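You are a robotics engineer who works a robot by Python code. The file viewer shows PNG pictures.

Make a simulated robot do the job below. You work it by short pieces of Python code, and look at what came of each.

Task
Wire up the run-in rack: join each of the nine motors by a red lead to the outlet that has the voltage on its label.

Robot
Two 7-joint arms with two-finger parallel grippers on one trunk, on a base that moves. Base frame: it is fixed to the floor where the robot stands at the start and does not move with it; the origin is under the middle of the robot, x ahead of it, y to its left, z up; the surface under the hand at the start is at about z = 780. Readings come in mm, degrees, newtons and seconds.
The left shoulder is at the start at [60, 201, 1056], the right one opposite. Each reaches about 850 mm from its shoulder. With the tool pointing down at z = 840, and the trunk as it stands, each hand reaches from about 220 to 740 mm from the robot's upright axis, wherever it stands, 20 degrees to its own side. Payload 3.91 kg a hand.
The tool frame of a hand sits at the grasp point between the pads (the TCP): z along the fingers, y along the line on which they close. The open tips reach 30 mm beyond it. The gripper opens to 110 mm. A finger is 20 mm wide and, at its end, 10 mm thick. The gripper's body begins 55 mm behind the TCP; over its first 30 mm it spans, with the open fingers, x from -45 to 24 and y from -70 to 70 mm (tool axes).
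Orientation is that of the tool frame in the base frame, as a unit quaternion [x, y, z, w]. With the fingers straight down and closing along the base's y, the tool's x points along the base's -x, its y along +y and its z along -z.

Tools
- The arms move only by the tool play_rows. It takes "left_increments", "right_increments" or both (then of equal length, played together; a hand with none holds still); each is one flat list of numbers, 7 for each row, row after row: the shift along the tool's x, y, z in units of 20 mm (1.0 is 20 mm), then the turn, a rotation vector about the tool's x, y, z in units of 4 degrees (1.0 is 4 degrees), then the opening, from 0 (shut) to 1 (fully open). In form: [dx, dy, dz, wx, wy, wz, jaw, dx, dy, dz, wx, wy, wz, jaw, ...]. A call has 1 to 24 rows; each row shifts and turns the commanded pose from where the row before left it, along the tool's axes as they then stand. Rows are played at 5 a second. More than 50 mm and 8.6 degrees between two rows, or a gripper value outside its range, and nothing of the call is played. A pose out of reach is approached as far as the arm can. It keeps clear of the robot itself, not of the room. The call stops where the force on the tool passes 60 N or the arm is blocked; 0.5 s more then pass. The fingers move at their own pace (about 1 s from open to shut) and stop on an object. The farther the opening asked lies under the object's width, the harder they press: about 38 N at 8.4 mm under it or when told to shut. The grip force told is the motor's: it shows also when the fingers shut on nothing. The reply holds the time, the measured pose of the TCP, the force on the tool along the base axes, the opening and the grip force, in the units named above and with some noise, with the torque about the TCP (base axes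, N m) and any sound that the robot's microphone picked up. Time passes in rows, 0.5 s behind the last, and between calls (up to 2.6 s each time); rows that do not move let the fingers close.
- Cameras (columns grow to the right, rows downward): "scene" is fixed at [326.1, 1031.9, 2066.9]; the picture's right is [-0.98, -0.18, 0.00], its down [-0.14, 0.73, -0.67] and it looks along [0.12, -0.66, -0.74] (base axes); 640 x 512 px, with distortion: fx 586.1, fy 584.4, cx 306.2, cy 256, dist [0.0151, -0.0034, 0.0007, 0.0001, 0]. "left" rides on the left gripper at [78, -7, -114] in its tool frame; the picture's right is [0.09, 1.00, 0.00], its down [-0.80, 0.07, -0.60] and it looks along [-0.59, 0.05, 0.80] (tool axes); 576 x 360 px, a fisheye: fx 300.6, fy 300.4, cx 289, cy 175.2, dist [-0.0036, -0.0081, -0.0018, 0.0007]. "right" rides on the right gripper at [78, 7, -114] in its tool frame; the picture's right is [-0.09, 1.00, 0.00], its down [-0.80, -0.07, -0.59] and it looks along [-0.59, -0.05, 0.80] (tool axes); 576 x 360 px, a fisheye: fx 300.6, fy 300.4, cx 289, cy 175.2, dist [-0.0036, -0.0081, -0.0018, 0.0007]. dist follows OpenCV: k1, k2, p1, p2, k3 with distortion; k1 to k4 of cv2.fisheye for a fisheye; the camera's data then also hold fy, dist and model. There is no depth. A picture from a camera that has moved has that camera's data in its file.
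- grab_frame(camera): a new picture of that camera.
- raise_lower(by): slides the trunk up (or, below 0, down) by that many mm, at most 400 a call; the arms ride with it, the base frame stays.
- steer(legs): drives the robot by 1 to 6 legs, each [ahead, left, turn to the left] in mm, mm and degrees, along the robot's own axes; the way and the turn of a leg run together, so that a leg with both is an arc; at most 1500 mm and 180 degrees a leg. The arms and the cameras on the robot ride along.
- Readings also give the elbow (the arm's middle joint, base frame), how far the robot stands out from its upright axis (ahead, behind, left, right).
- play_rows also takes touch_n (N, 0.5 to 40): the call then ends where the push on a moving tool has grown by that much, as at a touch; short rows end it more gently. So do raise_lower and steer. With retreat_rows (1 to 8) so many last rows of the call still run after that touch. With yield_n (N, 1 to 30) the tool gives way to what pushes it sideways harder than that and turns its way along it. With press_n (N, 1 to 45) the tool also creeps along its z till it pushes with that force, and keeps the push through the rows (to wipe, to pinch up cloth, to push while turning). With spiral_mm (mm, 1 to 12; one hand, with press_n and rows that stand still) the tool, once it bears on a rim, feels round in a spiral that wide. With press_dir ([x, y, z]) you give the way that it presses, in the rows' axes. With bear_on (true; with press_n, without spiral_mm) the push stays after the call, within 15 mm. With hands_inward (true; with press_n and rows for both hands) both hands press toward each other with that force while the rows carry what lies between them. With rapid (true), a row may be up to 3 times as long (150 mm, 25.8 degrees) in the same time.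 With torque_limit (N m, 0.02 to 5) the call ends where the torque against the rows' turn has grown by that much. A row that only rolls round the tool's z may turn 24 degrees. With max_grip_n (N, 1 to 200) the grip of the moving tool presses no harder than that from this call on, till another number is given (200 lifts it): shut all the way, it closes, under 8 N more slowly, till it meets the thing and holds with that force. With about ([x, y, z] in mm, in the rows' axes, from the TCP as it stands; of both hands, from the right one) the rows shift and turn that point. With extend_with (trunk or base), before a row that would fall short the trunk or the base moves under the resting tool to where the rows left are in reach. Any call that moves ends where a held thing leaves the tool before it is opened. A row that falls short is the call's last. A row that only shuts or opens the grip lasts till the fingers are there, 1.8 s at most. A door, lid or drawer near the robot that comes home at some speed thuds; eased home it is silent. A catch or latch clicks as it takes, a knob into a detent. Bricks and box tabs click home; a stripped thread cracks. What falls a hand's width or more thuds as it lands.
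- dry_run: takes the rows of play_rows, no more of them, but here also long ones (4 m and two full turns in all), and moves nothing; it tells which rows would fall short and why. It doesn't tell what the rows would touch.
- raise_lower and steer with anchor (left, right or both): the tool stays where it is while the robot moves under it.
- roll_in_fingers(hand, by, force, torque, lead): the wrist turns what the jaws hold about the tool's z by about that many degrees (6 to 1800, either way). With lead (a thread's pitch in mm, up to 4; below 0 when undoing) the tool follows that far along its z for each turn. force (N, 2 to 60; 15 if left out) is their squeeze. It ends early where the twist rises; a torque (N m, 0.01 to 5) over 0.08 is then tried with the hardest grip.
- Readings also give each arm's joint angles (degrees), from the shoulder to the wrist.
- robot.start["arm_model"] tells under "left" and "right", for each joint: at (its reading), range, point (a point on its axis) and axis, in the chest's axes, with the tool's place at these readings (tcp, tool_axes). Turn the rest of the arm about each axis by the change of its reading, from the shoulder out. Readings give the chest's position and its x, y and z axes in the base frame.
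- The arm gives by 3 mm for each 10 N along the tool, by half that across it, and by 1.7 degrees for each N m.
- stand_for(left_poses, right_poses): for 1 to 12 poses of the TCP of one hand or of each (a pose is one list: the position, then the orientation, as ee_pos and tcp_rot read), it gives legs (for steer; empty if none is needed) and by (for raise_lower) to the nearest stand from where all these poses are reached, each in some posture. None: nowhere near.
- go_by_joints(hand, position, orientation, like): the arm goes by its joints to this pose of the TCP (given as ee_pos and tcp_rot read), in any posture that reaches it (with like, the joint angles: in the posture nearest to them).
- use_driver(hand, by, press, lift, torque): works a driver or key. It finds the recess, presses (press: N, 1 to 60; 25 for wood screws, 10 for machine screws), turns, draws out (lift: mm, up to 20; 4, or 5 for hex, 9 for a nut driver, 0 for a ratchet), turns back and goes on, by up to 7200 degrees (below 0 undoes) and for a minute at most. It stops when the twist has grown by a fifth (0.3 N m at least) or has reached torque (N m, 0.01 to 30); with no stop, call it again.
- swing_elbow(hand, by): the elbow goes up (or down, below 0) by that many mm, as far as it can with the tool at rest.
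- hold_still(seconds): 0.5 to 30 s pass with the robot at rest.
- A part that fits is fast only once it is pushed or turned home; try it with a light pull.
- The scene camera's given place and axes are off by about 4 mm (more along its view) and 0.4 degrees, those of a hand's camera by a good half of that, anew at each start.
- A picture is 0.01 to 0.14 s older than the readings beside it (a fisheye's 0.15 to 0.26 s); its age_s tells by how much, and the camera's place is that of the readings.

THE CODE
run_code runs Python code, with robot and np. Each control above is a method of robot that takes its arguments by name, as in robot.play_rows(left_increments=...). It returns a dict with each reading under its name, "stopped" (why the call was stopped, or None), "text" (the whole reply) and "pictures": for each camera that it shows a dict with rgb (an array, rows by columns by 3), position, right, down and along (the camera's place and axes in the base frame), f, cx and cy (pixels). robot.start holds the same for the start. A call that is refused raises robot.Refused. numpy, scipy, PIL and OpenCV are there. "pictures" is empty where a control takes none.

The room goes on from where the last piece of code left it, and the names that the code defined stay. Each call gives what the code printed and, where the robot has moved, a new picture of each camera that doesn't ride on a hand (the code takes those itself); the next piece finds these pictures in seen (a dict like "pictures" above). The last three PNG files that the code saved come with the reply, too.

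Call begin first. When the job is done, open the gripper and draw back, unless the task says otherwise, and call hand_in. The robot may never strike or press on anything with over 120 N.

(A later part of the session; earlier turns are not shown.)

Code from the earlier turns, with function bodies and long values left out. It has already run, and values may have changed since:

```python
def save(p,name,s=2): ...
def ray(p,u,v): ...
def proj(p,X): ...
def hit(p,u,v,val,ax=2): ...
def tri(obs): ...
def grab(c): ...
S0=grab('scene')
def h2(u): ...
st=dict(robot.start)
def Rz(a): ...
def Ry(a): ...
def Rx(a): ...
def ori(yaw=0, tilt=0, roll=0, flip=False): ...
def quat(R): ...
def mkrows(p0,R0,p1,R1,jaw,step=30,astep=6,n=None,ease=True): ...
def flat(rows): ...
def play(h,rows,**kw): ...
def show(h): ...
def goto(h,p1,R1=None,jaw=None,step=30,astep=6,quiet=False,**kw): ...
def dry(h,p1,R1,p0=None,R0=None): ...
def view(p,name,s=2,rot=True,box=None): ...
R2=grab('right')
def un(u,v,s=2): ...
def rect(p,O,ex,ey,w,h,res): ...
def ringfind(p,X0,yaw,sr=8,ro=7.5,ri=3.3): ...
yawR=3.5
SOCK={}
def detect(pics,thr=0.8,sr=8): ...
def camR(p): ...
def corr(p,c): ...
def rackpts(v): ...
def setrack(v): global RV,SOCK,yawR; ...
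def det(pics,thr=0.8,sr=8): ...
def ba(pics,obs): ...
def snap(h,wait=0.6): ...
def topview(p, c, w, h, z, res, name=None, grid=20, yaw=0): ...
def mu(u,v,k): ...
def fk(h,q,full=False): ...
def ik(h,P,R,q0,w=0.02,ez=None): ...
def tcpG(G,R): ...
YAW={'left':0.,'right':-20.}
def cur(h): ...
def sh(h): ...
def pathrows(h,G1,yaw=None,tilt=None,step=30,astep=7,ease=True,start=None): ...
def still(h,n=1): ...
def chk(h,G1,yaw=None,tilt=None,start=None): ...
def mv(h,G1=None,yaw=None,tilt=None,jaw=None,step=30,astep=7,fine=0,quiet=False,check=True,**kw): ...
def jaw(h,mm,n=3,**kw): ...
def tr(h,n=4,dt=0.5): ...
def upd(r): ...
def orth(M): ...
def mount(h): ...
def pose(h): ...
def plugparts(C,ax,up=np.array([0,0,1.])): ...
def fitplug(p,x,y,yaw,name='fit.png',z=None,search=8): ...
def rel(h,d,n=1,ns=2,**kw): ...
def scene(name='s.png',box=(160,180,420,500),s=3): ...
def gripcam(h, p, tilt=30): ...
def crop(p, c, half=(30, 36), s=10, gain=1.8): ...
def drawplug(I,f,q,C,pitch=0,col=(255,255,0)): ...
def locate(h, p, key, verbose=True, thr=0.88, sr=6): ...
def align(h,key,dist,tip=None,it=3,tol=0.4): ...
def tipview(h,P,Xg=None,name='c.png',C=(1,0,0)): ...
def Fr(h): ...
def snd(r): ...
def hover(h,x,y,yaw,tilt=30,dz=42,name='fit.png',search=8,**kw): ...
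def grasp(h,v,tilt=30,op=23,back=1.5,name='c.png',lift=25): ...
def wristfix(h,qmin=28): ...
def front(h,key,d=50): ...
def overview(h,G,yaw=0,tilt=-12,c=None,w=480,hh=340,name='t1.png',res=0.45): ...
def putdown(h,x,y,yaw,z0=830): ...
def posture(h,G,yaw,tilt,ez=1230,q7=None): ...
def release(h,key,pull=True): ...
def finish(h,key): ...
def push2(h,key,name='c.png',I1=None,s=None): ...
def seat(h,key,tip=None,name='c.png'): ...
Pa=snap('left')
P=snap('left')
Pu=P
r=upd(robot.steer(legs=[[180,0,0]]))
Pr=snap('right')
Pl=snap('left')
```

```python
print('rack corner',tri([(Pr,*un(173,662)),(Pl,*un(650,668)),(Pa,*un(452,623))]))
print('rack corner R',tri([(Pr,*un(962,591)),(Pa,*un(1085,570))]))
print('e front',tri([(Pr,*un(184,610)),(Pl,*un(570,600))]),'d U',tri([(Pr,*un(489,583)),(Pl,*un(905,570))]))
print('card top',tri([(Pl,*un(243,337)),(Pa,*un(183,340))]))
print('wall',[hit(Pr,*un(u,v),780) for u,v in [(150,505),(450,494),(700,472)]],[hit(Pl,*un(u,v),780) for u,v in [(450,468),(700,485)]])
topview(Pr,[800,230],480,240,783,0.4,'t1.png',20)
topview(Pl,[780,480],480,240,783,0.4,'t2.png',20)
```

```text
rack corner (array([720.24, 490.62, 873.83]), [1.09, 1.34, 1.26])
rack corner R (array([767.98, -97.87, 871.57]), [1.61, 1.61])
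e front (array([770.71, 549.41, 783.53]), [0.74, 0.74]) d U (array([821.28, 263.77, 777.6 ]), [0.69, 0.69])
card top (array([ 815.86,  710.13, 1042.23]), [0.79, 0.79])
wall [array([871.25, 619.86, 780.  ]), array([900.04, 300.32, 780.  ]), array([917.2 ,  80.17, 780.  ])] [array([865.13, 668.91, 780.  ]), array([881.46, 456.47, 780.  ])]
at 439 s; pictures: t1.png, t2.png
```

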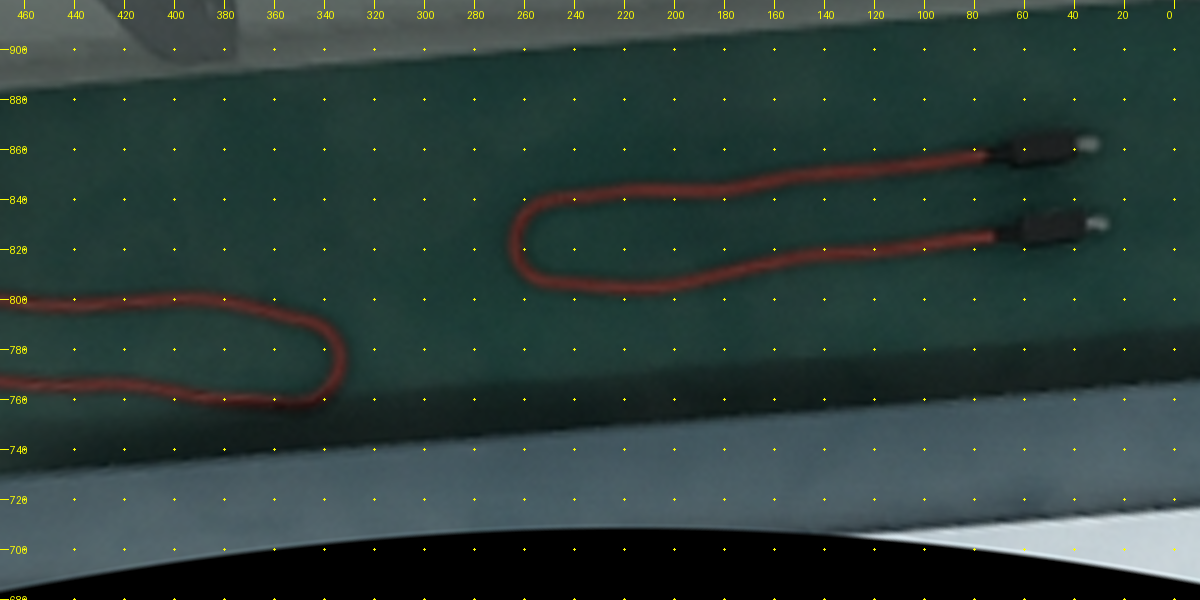

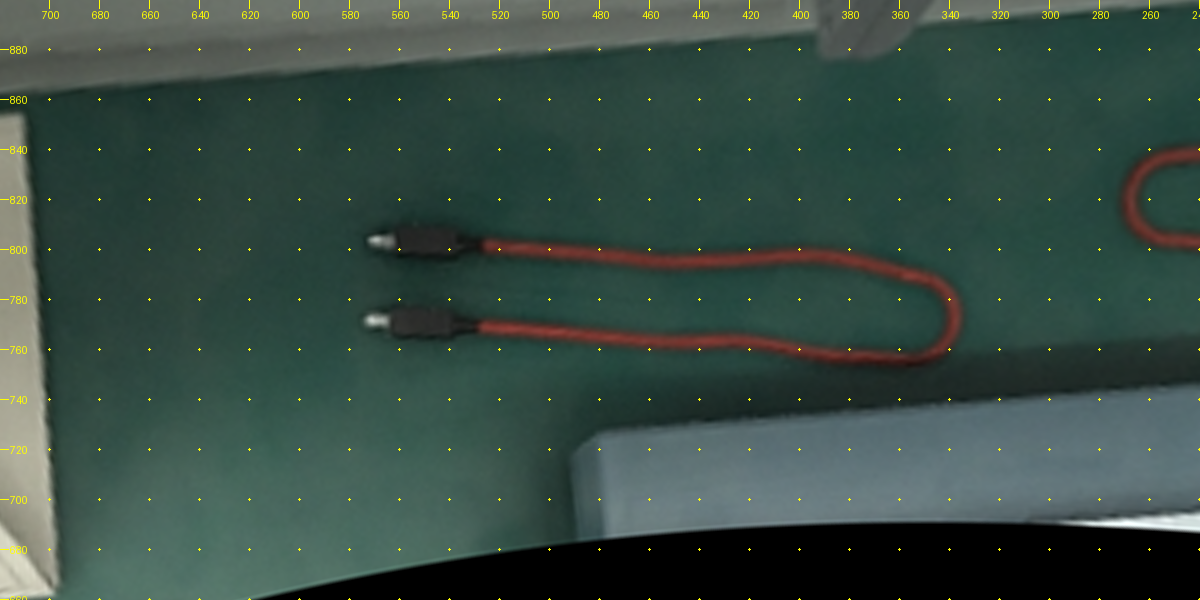

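```python
mv('left',[560,620,1160],0,5,quiet=True)
mv('right',[620,150,1200],0,20,quiet=True)
def tryposture(h,G,yaw,tilt,q0):
    R=ori(yaw,tilt); P=tcpG(G,R); q,e=ik(h,P,R,q0); print(q,e,fk(h,q,True)[2][3]); assert e<1.5
    upd(robot.go_by_joints(hand=h,position=P.tolist(),orientation=quat(R),like=q.tolist())); YAW[h]=yaw
    upd(robot.hold_still(seconds=0.5)); sh(h)
print(chk('right',[740,150,1400],0,110))
print(chk('right',[700,150,1350],30,105))
```

```text
every row is in reach
every row is in reach
at 444 s; pictures: scene
```

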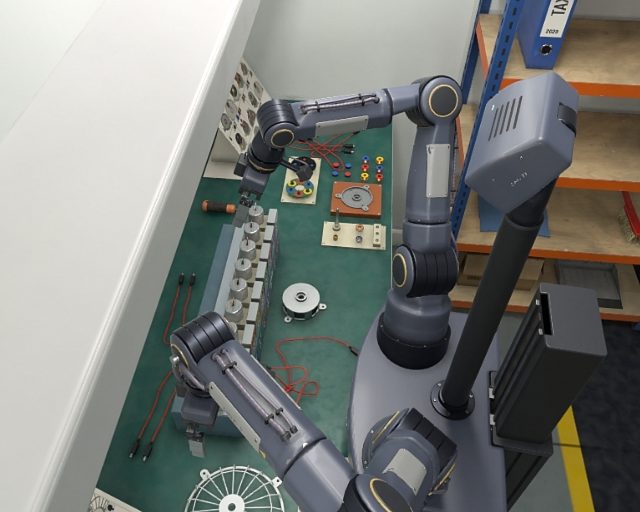

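```python
mv('right',[700,150,1350],30,105)
U1=snap('right'); view(U1,'r1.png')
print(chk('right',[600,150,1450],40,125))
mv('right',[600,150,1450],40,125)
U2=snap('right'); view(U2,'r2.png')
```

```text
right G [ 701.35  150.27 1349.68] yaw 29.9 tilt 104.7 F [-0.3, -0.6, 0.2] op 110.2 gf 0.1 q [  81   63  114  113 -114    8   41] elb [ 266 -132 1179]
every row is in reach
right G [ 596.59  149.45 1451.3 ] yaw 39.7 tilt 124.9 F [-1.1, 0.0, -0.4] op 110.2 gf 0.1 q [  84   70  129  118 -109    0   40] elb [ 252 -139 1136]
at 451 s; pictures: scene, r1.png, r2.png
```

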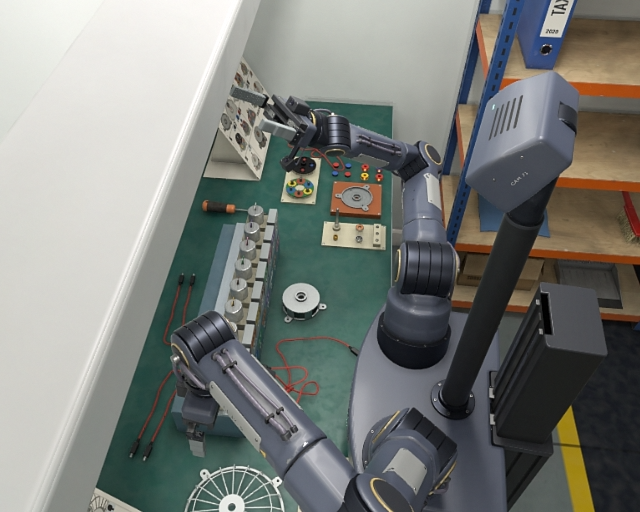

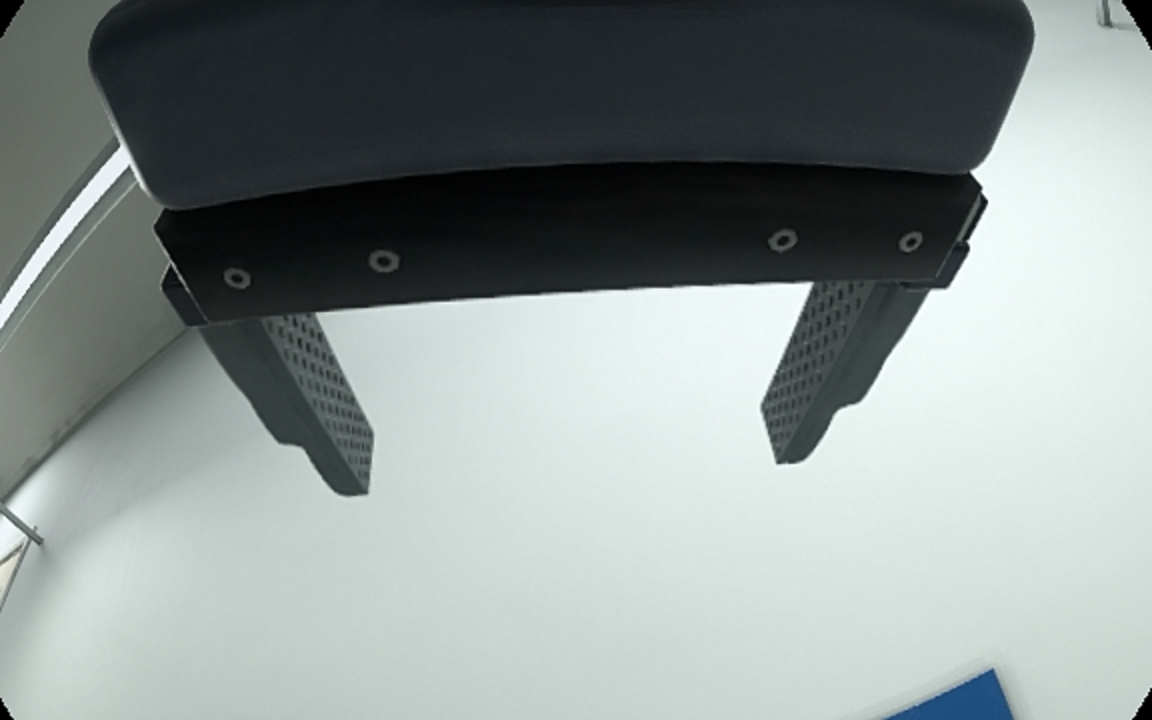

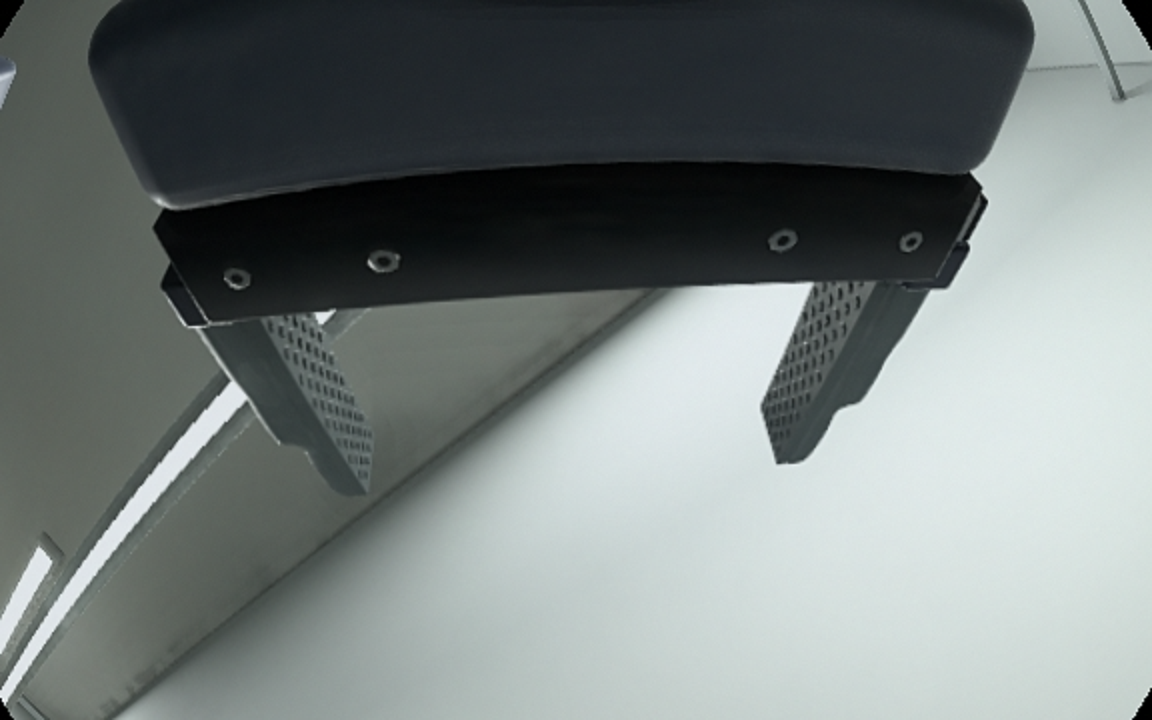

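```python
def line2(obs):
    A=[];b=[]
    for p,u,v in obs:
        o,d=ray(p,u,v); o=Rz(-4.5)@o; d=Rz(-4.5)@d; n=np.array([d[2],-d[0]]); n/=np.linalg.norm(n); A.append(n); b.append(n@o[[0,2]])
    return np.linalg.lstsq(np.array(A),np.array(b),rcond=None)[0]
print('lamp x,z',line2([(U1,*un(70,225)),(U2,*un(170,465)),(R2,*un(40,100))]), line2([(U2,*un(170,465)),(S0,150,270)]))
print('ceiling',line2([(U1,*un(100,402)),(U2,*un(450,445)),(R2,*un(60,192))]))
mv('right',[620,150,1300],20,70,quiet=True)
posture('right',[620,150,1200],-20,20,ez=1340)
for h,G,o in [('left',[804,549,786],(88,30)),('right',[829,48,786],(-85,30))]:
    for dx in (0,30):
      for ez in (1300,):
        R=ori(*o); q,e=ik(h,tcpG(np.array(G)-[dx,0,0],R),R,[0,60,0,50,0,60,100],ez=ez); pts=fk(h,q,True)[2]; print(h,dx,q,round(e,1),pts[3],pts[5])
```

```text
lamp x,z [ 504.93 1911.08] [ 507.37 1835.33]
ceiling [ 936.45 2723.16]
right G [ 619.64  150.42 1199.81] yaw -19.9 tilt 20.2 F [0.7, -1.0, -0.3] op 110.2 gf 0.1 q [ 53  14  80  97 -47  78  51] elb [ 270   27 1418]
left 0 [-17.7   88.35 -19.28  43.31 -32.    63.51 120.55] 10.3 [ 543.76  508.04 1178.02] [786.9  437.41 995.71]
left 30 [-19.85  84.87 -19.27  53.1  -33.27  59.84 124.68] 7.0 [ 538.54  504.23 1201.26] [761.74 435.7  994.3 ]
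right 0 [  0.46  81.45 -20.3   44.39 -37.1   52.76 103.73] 9.4 [ 555.63  178.6  1180.  ] [805.98 163.21 994.4 ]
right 30 [ -0.92  77.5  -20.58  54.58 -39.99  48.77 108.37] 6.2 [ 551.34  178.25 1204.27] [780.84 163.62 993.39]
at 456 s; pictures: scene
```

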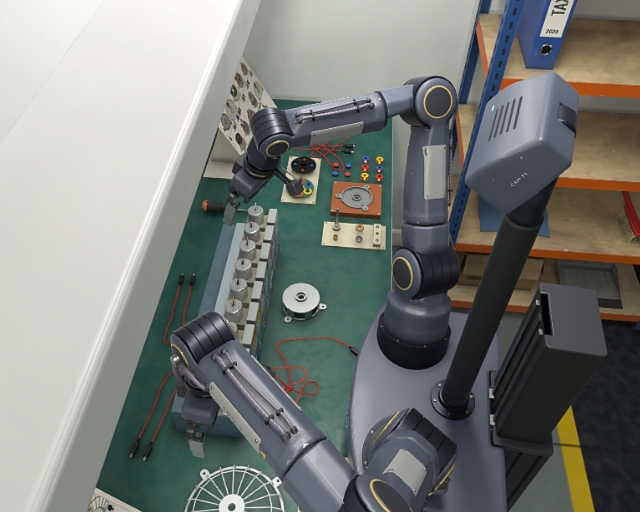

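```python
r=upd(robot.steer(legs=[[30,0,0]])); print(st['robot x, y, heading'])
def clear(h):
    pts=fk(h,st[h+'_joint angles'],True)[2]; S=pts[3]+(pts[5]-pts[3])*np.linspace(0,1,30)[:,None]
    S=(S-SOCK['m',4])@Rz(yawR)  # rack frame
    d=np.sqrt(np.maximum(np.maximum(-S[:,0],S[:,0]-85),0)**2+np.maximum(np.abs(S[:,1])-290,0)**2+np.maximum(S[:,2]-82,0)**2)
    print('forearm axis to motors',d.min().round(0),'wrist',pts[5]); return d.min()
mv('left',[740,560,1150],88,30,jaw=30); clear('left')
mv('left',[795,556,1000],88,30); clear('left')
mv('left',[800,556,900],88,30,step=15); clear('left')
P=snap('left'); view(P,'l.png')
```

```text
[189.1, 401.7, 0.0]
left G [ 740.63  560.19 1149.66] yaw 87.8 tilt 30.0 F [0.7, 0.1, -0.5] op 29.8 gf 0.0 q [ -9  47  31  63 -63 106 125] elb [ 495  645 1366]
forearm axis to motors 362.0 wrist [ 735.06  443.47 1354.26]
left G [ 795.82  556.36 1000.51] yaw 87.9 tilt 30.1 F [0.2, 0.0, 0.0] op 29.8 gf 0.0 q [ -6  63  26  59 -68  92 129] elb [ 548  625 1288]
forearm axis to motors 244.0 wrist [ 788.5   437.9  1204.62]
left G [799.73 555.88 900.45] yaw 88.4 tilt 30.2 F [-0.4, -0.5, 0.1] op 29.8 gf 0.0 q [ -4  72  23  59 -71  84 134] elb [ 572  613 1235]
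forearm axis to motors 169.0 wrist [ 794.39  436.84 1103.85]
at 466 s; pictures: scene, l.png
```

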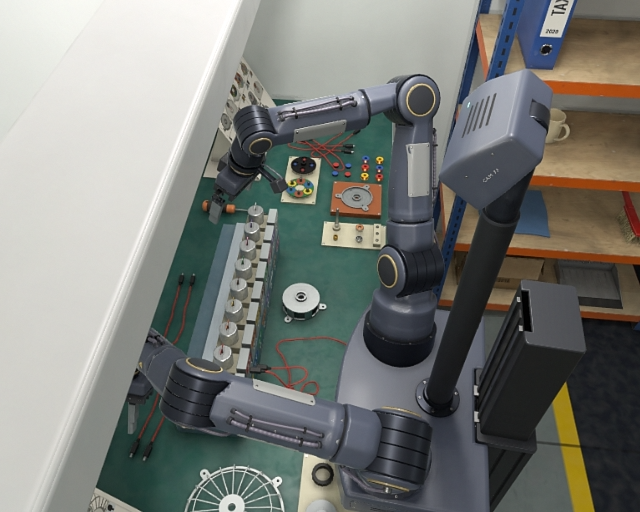

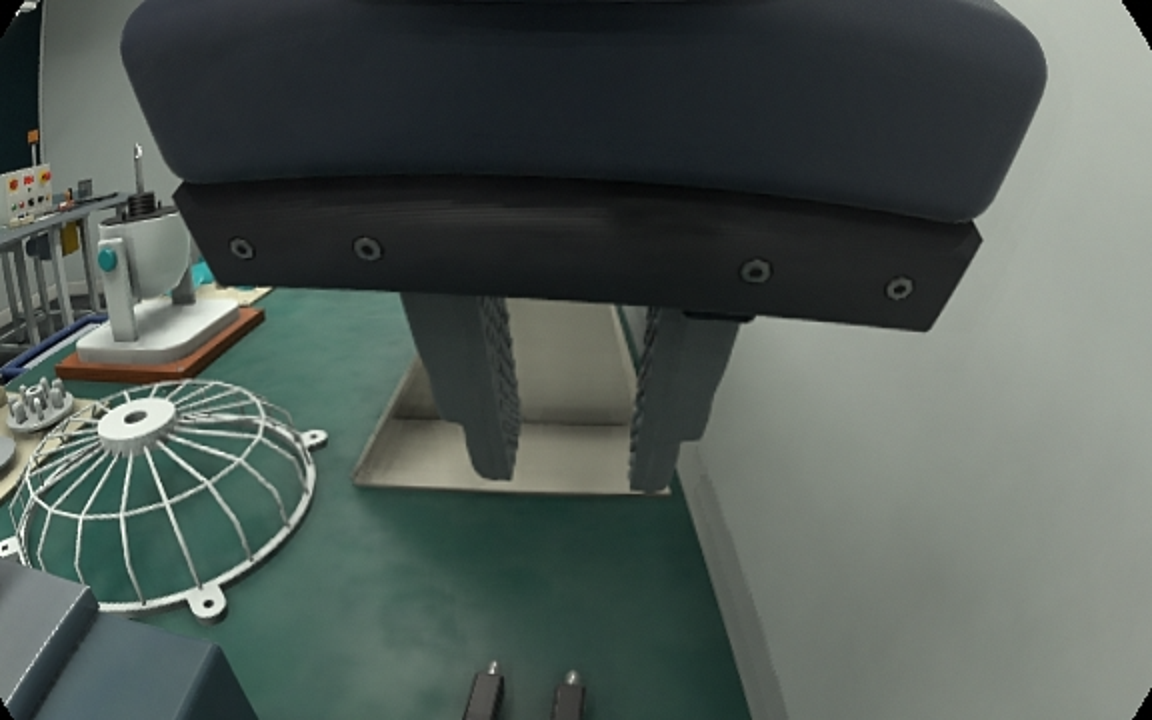

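```python
def hover(h,x,y,yaw,tilt=30,dz=42,name='fit.png',search=8,op=40,**kw):
    ax=Rz(yaw)[:,0]
    r=mv(h,np.array([x,y,786+dz])+6*ax,yaw,tilt,jaw=op,step=20,**kw)
    if r['stopped']: raise RuntimeError('touch')
    P=snap(h); v,im=fitplug(P,x,y,yaw,name,search=search); return v,P,im
v,P,im=hover('left',803,549,88,op=30,touch_n=5); clear('left'); view(P,'l.png')
print(chk('left',[v[0],v[1]-1,786],v[2],30))
```

```text
left G [801.56 555.69 827.22] yaw 88.2 tilt 30.1 F [0.1, 0.4, -0.6] op 29.8 gf 0.1 q [ -3  80  21  55 -73  79 135] elb [ 584  604 1191]
plug [801.39 546.9   82.31] score 404
forearm axis to motors 119.0 wrist [ 795.84  437.4  1032.5 ]
every row is in reach
at 470 s; pictures: scene, fit.png, l.png
```

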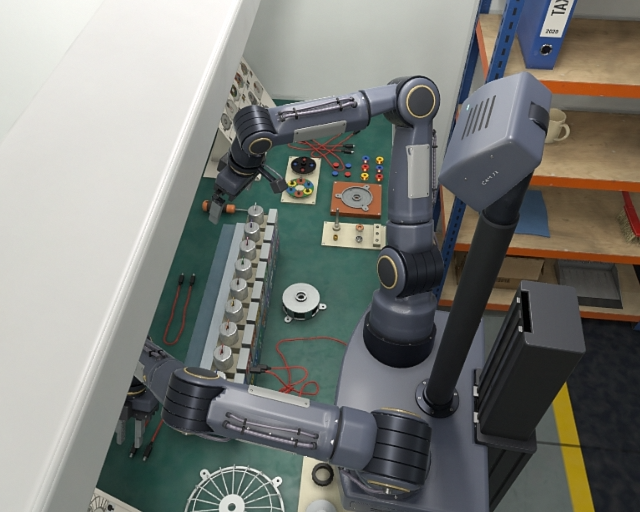

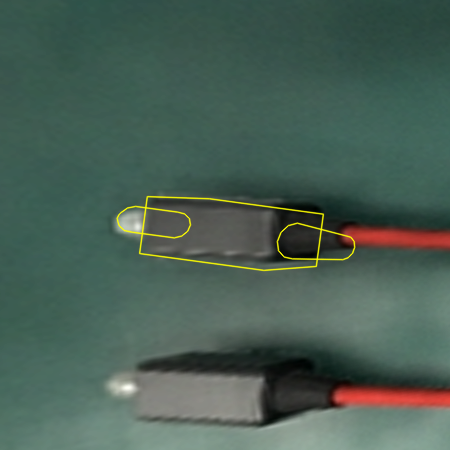

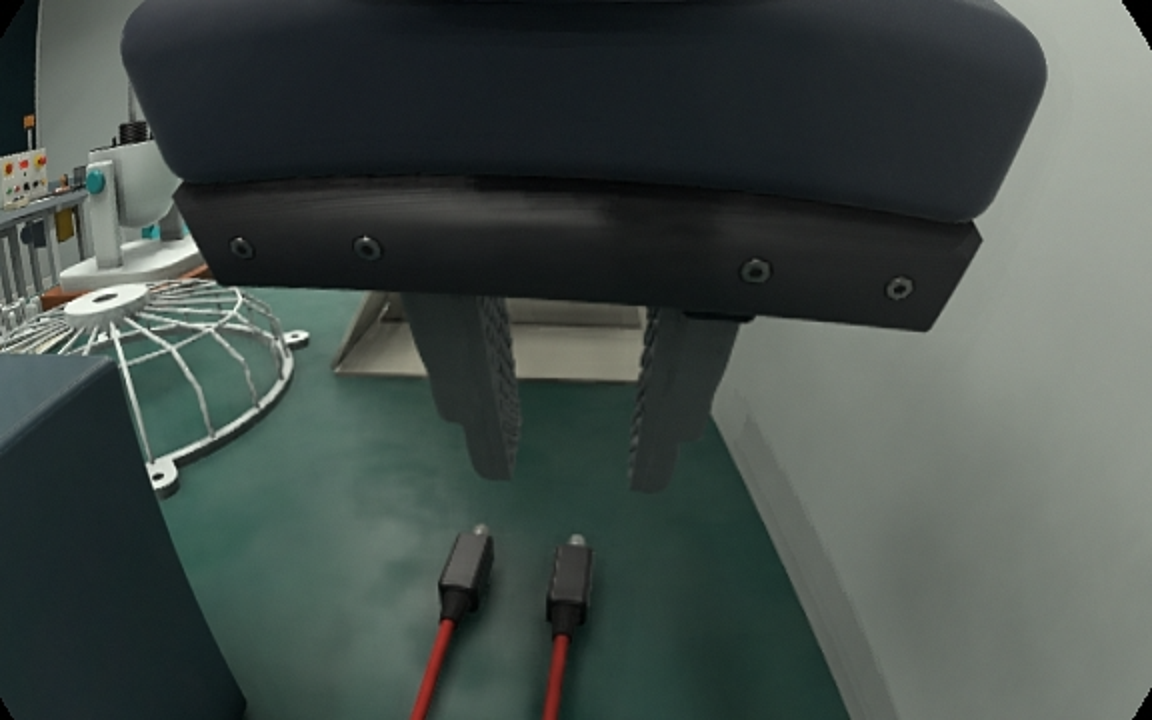

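```python
v=np.array([802.3,547.5,87.0])
P=grasp('left',v,back=1.0); clear('left')
mv('left',[795,540,950],88,30,step=15)
mv('left',[785,530,1100],88,30,step=15); scene('s1.png',(60,200,320,512))
```

```text
STOPPED: stopped in row 8 (left hand): the force on the tool changed by as much as was asked; the commanded pose now li
touch z 785.4 opening 10.7
forearm axis to motors 108.0 wrist [ 795.42  428.24 1015.14]
left G [794.2  540.45 951.75] yaw 88.0 tilt 29.7 F [-0.2, -0.4, -0.2] op 10.7 gf 37.6 q [ -7  68  23  59 -67  88 132] elb [ 559  609 1267]
left G [ 786.61  530.11 1098.79] yaw 88.1 tilt 29.8 F [0.6, 0.0, 0.0] op 10.7 gf 38.3 q [-13  58  26  52 -64 103 123] elb [ 532  601 1324]
at 486 s; pictures: scene, c.png, s1.png
```

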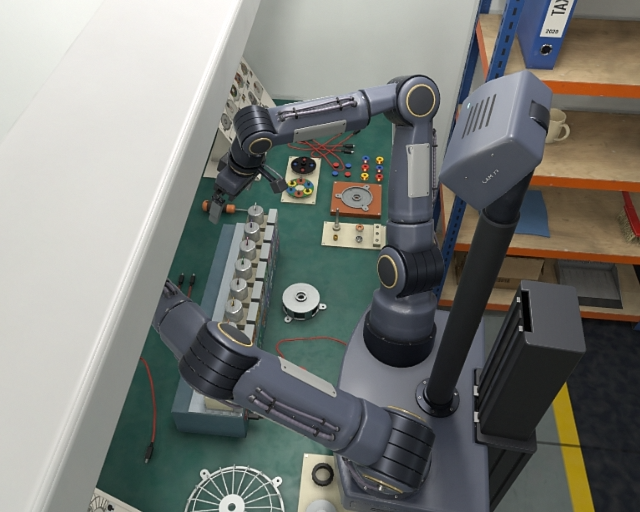

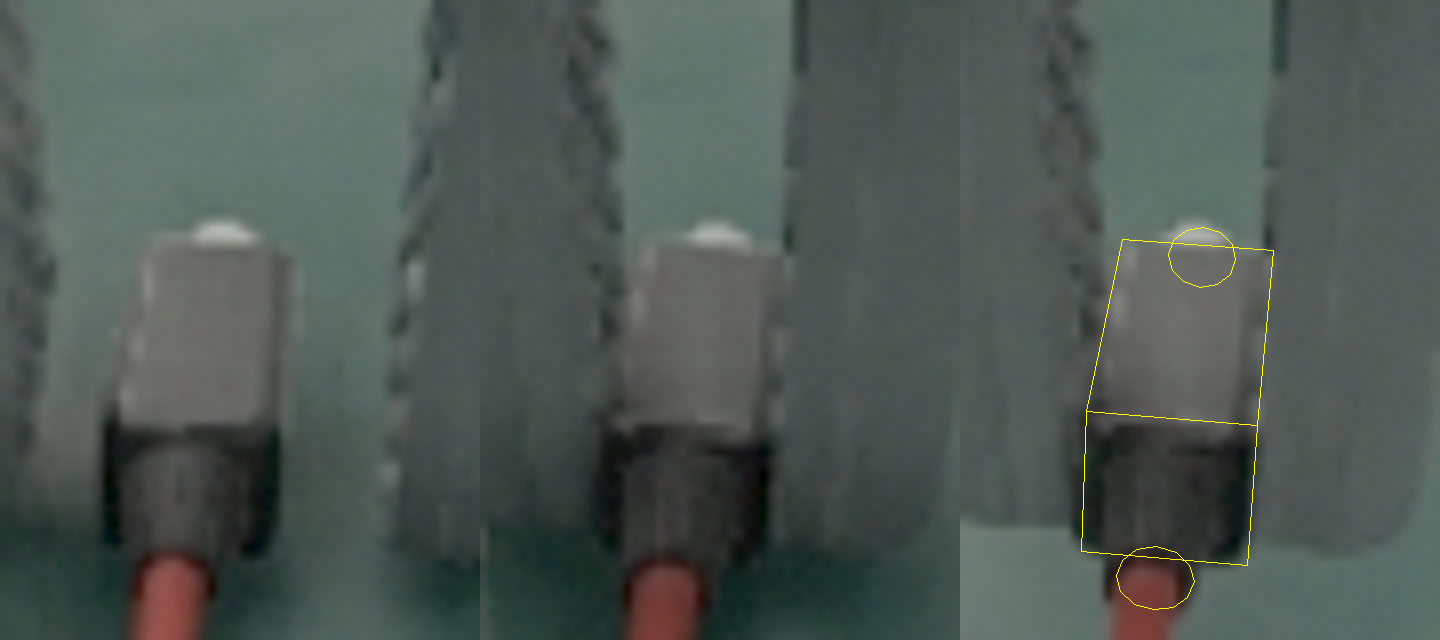

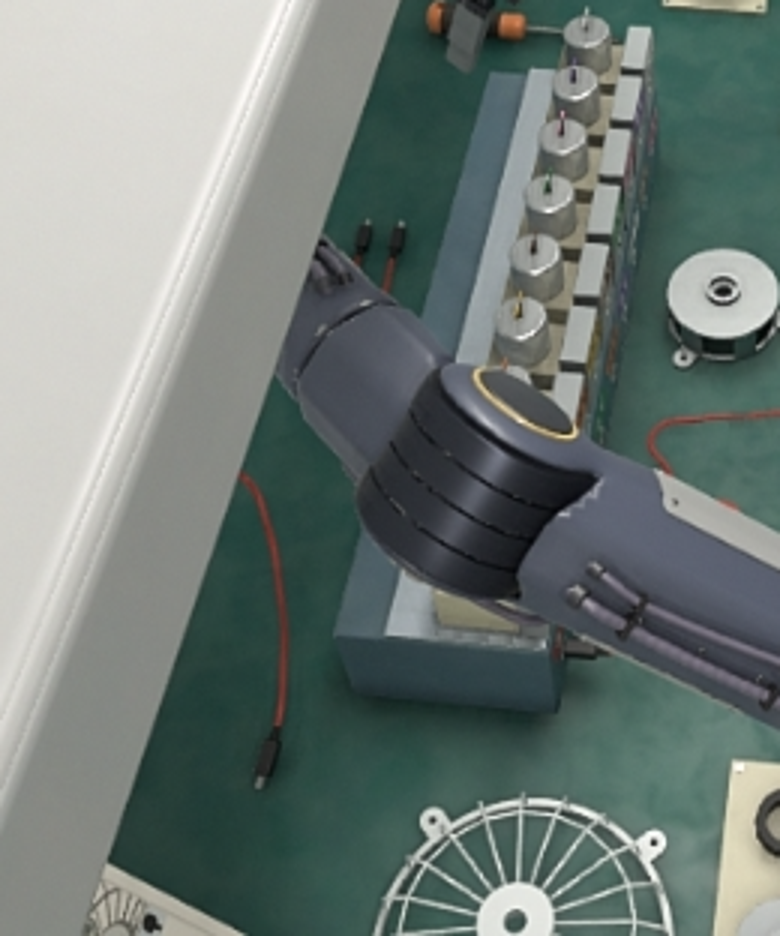

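```python
mv('left',[780,545,1200],50,45,step=12,astep=4)
mv('left',[775,555,1330],20,55,step=12,astep=4)
mv('right',[620,200,1120],70,35)
P=snap('right'); view(P,'r.png'); scene('s1.png',(60,200,320,512));
```

```text
left G [ 778.05  543.65 1201.26] yaw 50.0 tilt 45.4 F [0.1, -0.9, -0.6] op 10.7 gf 38.2 q [-14  39  29  76 -78  91  99] elb [ 456  646 1401]
left G [ 777.92  556.11 1327.97] yaw 20.3 tilt 54.6 F [-0.3, 0.3, -0.1] op 10.7 gf 37.7 q [ -6  20  36  82 -76  72  69] elb [ 367  700 1436]
right G [ 620.76  201.17 1118.95] yaw 70.4 tilt 34.9 F [-0.5, 0.2, 0.1] op 110.2 gf 0.0 q [ 72  54 105 107 -48  75 -32] elb [ 336 -112 1235]
at 496 s; pictures: scene, r.png, s1.png
```

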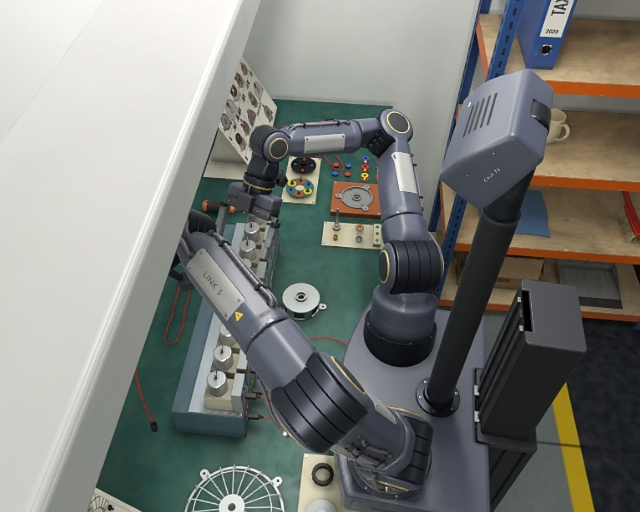

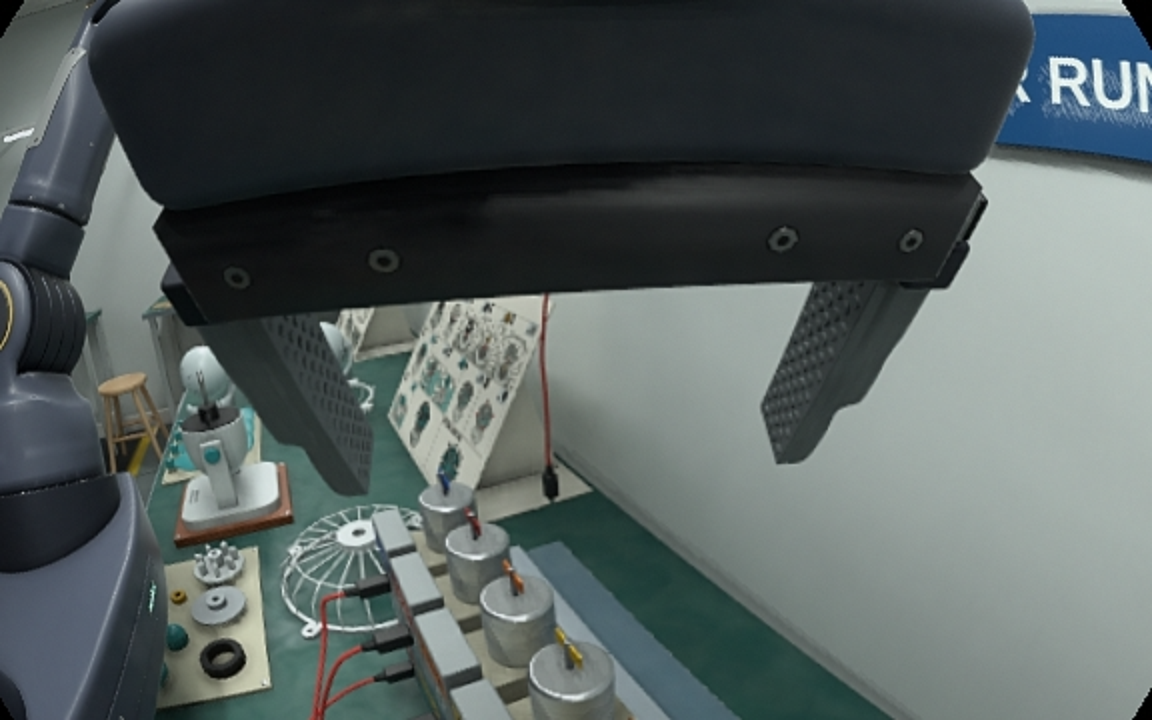

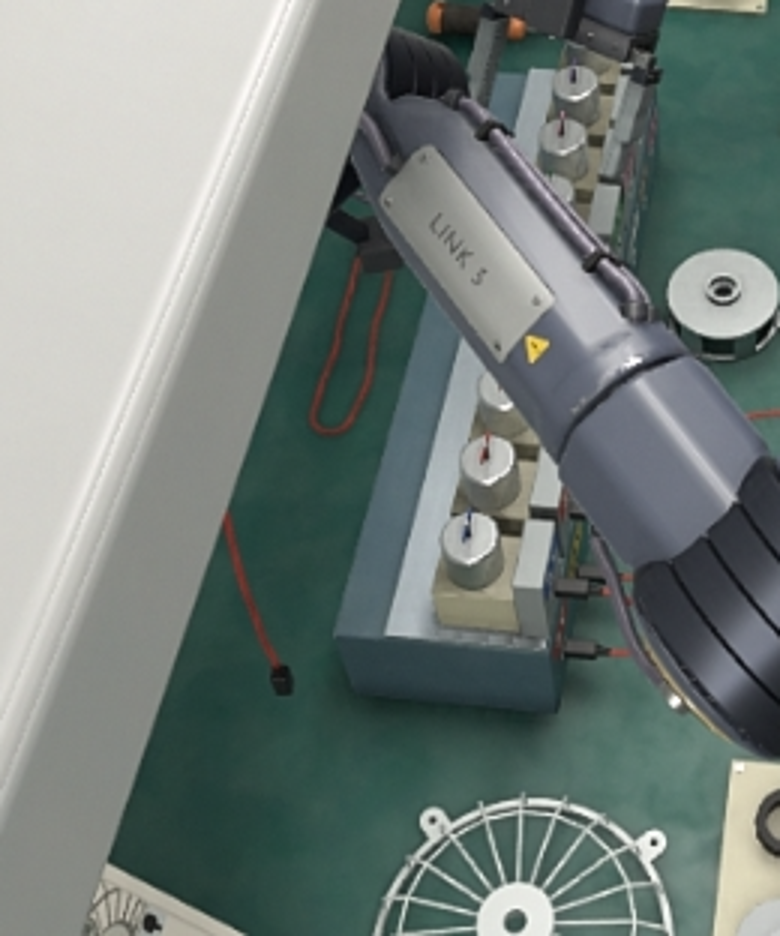

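```python
print('hanging plug',tri([(P,*un(551,483)),(grab('scene'),60+281/3-0.33,200+680/3-0.33)]))
mv('right',[700,100,1150],-20,20,jaw=30,quiet=True)
mv('right',[780,45,1100],-85,30); clear('right')
mv('right',[826,42,950],-85,30,step=15); clear('right')
mv('right',[828,42,890],-85,30,step=15); clear('right')
P=snap('right'); view(P,'r.png')
```

```text
hanging plug (array([740.33, 542.19, 908.17]), [3.09, 3.09])
right G [ 778.52   45.24 1100.14] yaw -85.0 tilt 29.9 F [0.2, -0.4, 0.3] op 30.1 gf 0.0 q [ 19  46  43  66 -77  95 107] elb [ 479   41 1330]
forearm axis to motors 317.0 wrist [ 767.41  163.73 1306.19]
right G [828.69  43.21 950.28] yaw -85.0 tilt 30.3 F [0.1, 0.8, 0.0] op 30.1 gf 0.0 q [ 19  63  36  59 -84  84 112] elb [ 533   55 1243]
forearm axis to motors 194.0 wrist [ 815.07  160.55 1154.69]
right G [826.28  42.49 889.15] yaw -85.1 tilt 29.6 F [0.1, -0.4, -0.2] op 30.1 gf 0.1 q [ 21  69  36  59 -88  79 115] elb [ 544   50 1211]
forearm axis to motors 146.0 wrist [ 814.14  157.77 1095.78]
at 508 s; pictures: scene, r.png
```

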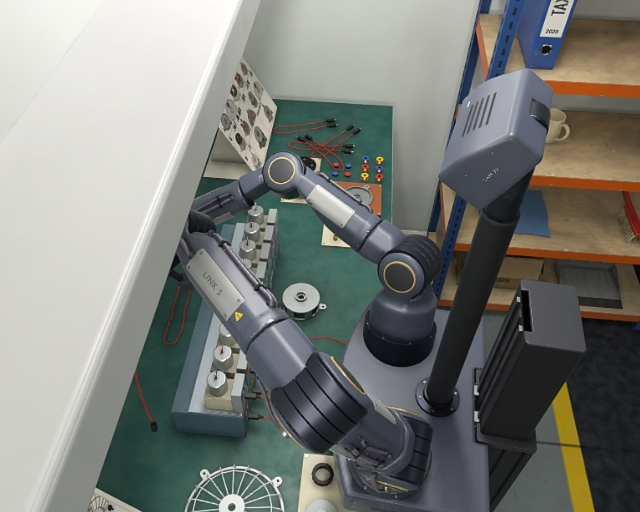

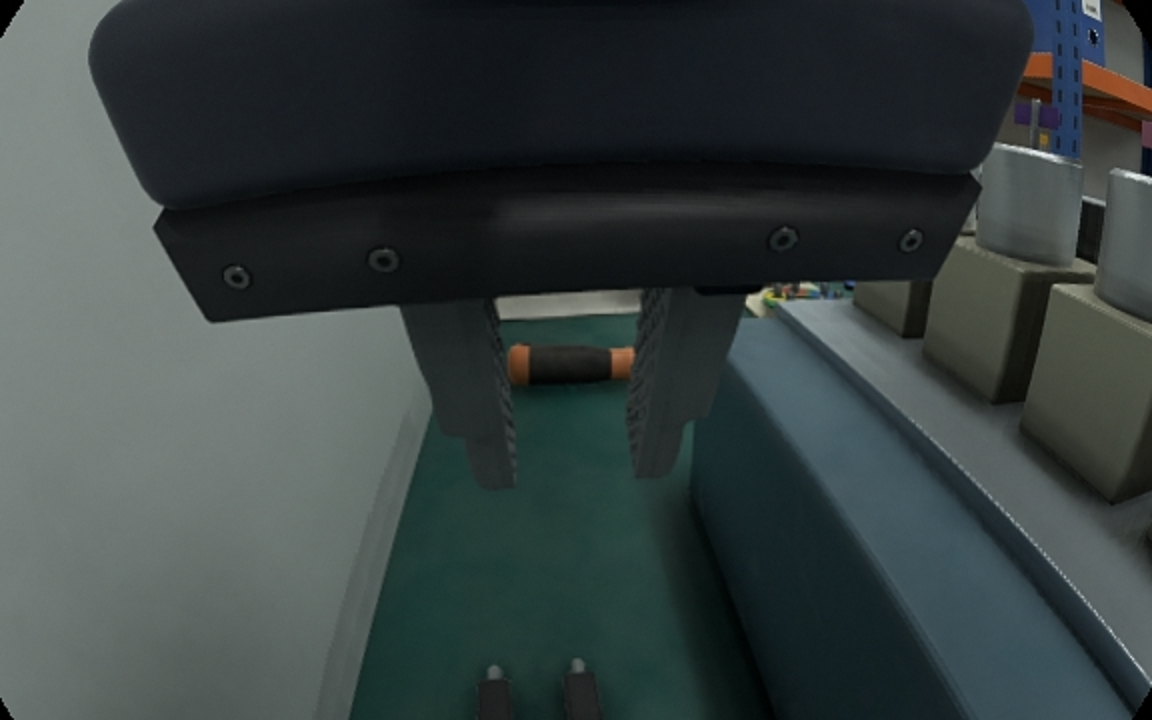

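```python
upd(robot.swing_elbow(hand='right',by=35)); sh('right'); clear('right')
v,P,im=hover('right',829,48,-85,op=30,touch_n=5); clear('right'); view(P,'r.png')
print(chk('right',[v[0],v[1]+1,786],v[2],30))
```

```text
right G [826.38  42.65 889.42] yaw -85.0 tilt 29.7 F [1.0, -0.5, -0.3] op 30.1 gf 0.0 q [ 14  65  19  59 -74  71 114] elb [ 547   80 1241]
forearm axis to motors 154.0 wrist [ 813.43  158.77 1095.43]
right G [828.7   40.49 829.39] yaw -85.0 tilt 30.1 F [-0.6, -0.2, -0.3] op 30.1 gf 0.0 q [ 14  72  16  56 -75  67 116] elb [ 563   87 1204]
plug [825.89  50.22 -83.92] score 364
forearm axis to motors 110.0 wrist [ 816.34  157.66 1033.09]
every row is in reach
at 512 s; pictures: scene, fit.png, r.png
```

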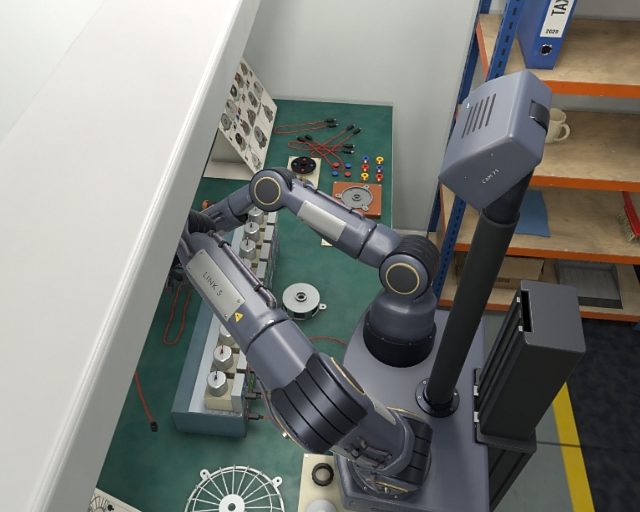

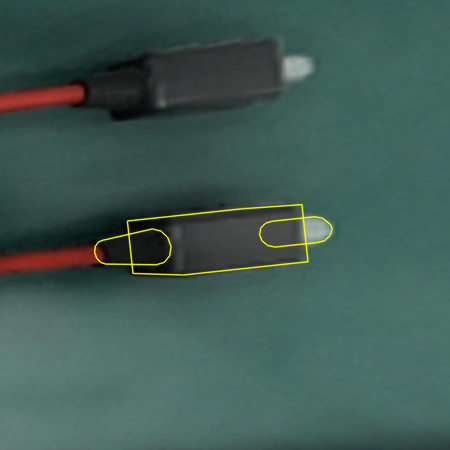

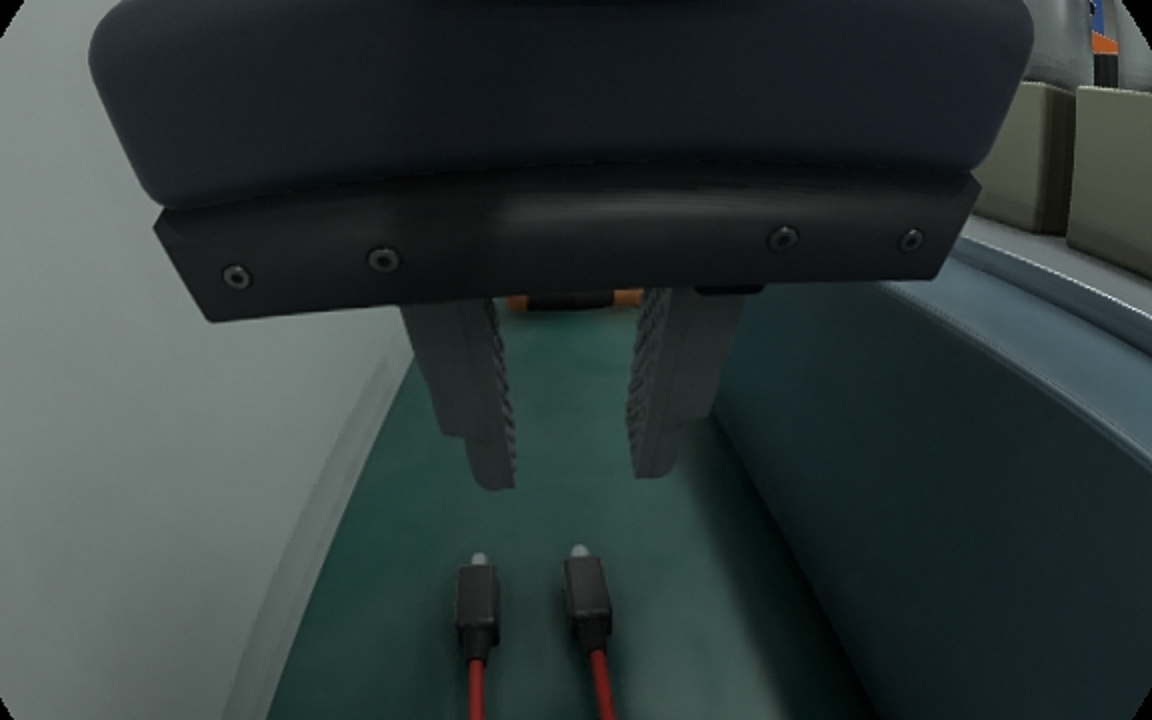

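```python
P=grasp('right',v,back=1.0); clear('right')
mv('right',[828,55,950],-85,30,step=15)
mv('right',[830,70,1090],-80,35,step=15)
print(chk('right',[835,80,1230],-40,55))
```

```text
STOPPED: stopped in row 6 (right hand): the force on the tool changed by as much as was asked; the commanded pose now l
touch z 784.9 opening 10.8
forearm axis to motors 98.0 wrist [ 813.04  168.55 1015.18]
right G [827.37  55.18 950.06] yaw -84.4 tilt 30.0 F [0.1, 0.0, 0.1] op 10.8 gf 38.0 q [ 10  59  17  60 -69  75 111] elb [ 536   91 1280]
right G [ 830.69   69.34 1090.78] yaw -80.1 tilt 34.8 F [-0.1, -0.1, -0.7] op 10.6 gf 37.9 q [  3  50  19  56 -69  87 101] elb [ 509  111 1332]
every row is in reach
at 527 s; pictures: scene, c.png
```

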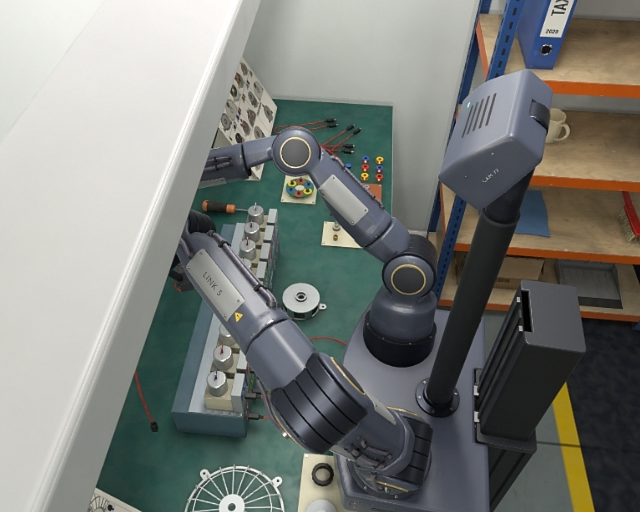

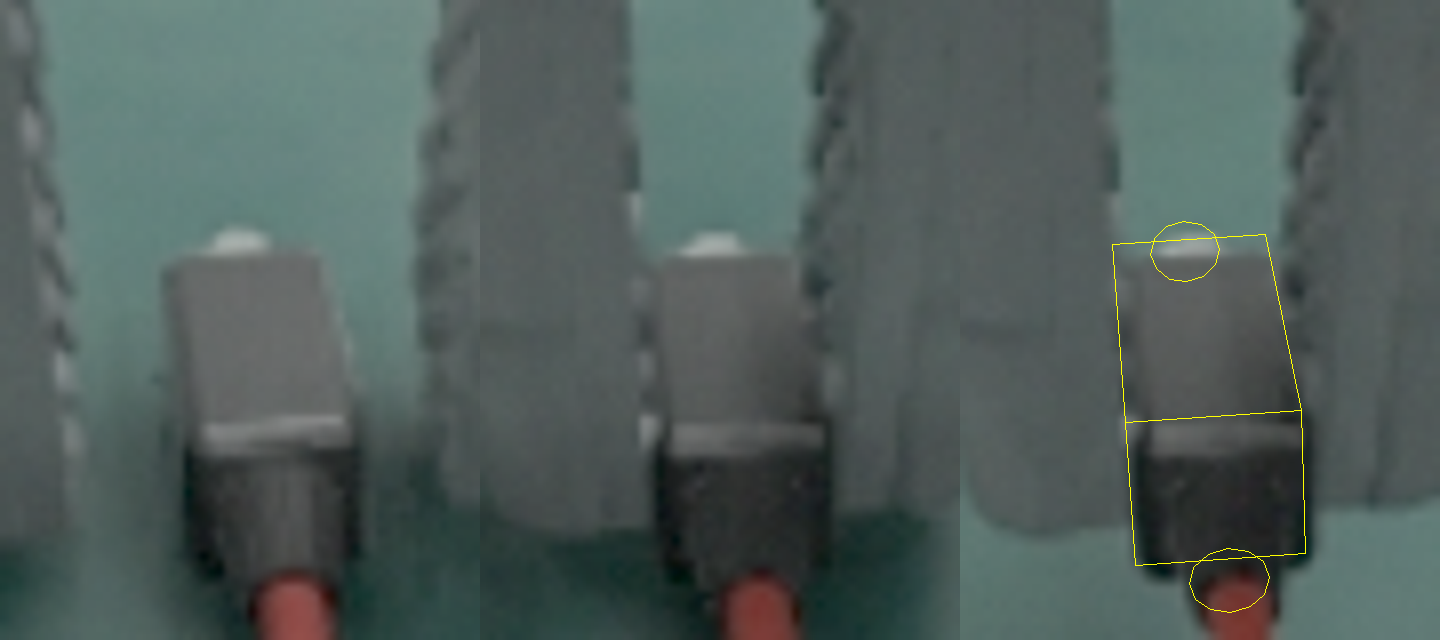

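```python
mv('right',[845,75,1220],-45,55,step=10,astep=4)
mv('right',[860,70,1330],-25,62,step=10,astep=4)
mv('right',[830,80,1500],-20,65,step=12,astep=4)
mv('left',[760,560,1500],15,62,step=12,astep=4)
scene('s1.png',(60,130,380,512),2);
```

```text
right G [ 845.24   75.05 1219.4 ] yaw -45.3 tilt 55.1 F [0.2, -0.1, -1.5] op 10.7 gf 37.9 q [  2  30  20  78 -86  67  85] elb [ 422   97 1400]
right G [ 859.76   70.17 1330.39] yaw -24.7 tilt 62.1 F [-0.5, 0.8, -0.6] op 10.7 gf 37.4 q [ 10  21  27  74 -78  50  58] elb [ 369   69 1423]
right G [ 830.37   80.06 1500.07] yaw -20.3 tilt 65.2 F [-0.8, 0.4, -0.3] op 10.7 gf 38.7 q [  1  22  36  45 -70  67  31] elb [ 378   89 1426]
left G [ 760.35  559.37 1500.02] yaw 15.2 tilt 62.1 F [-0.1, 0.4, 0.1] op 10.7 gf 38.0 q [-16  20  38  56 -77  81  46] elb [ 360  682 1443]
at 543 s; pictures: scene, s1.png
```

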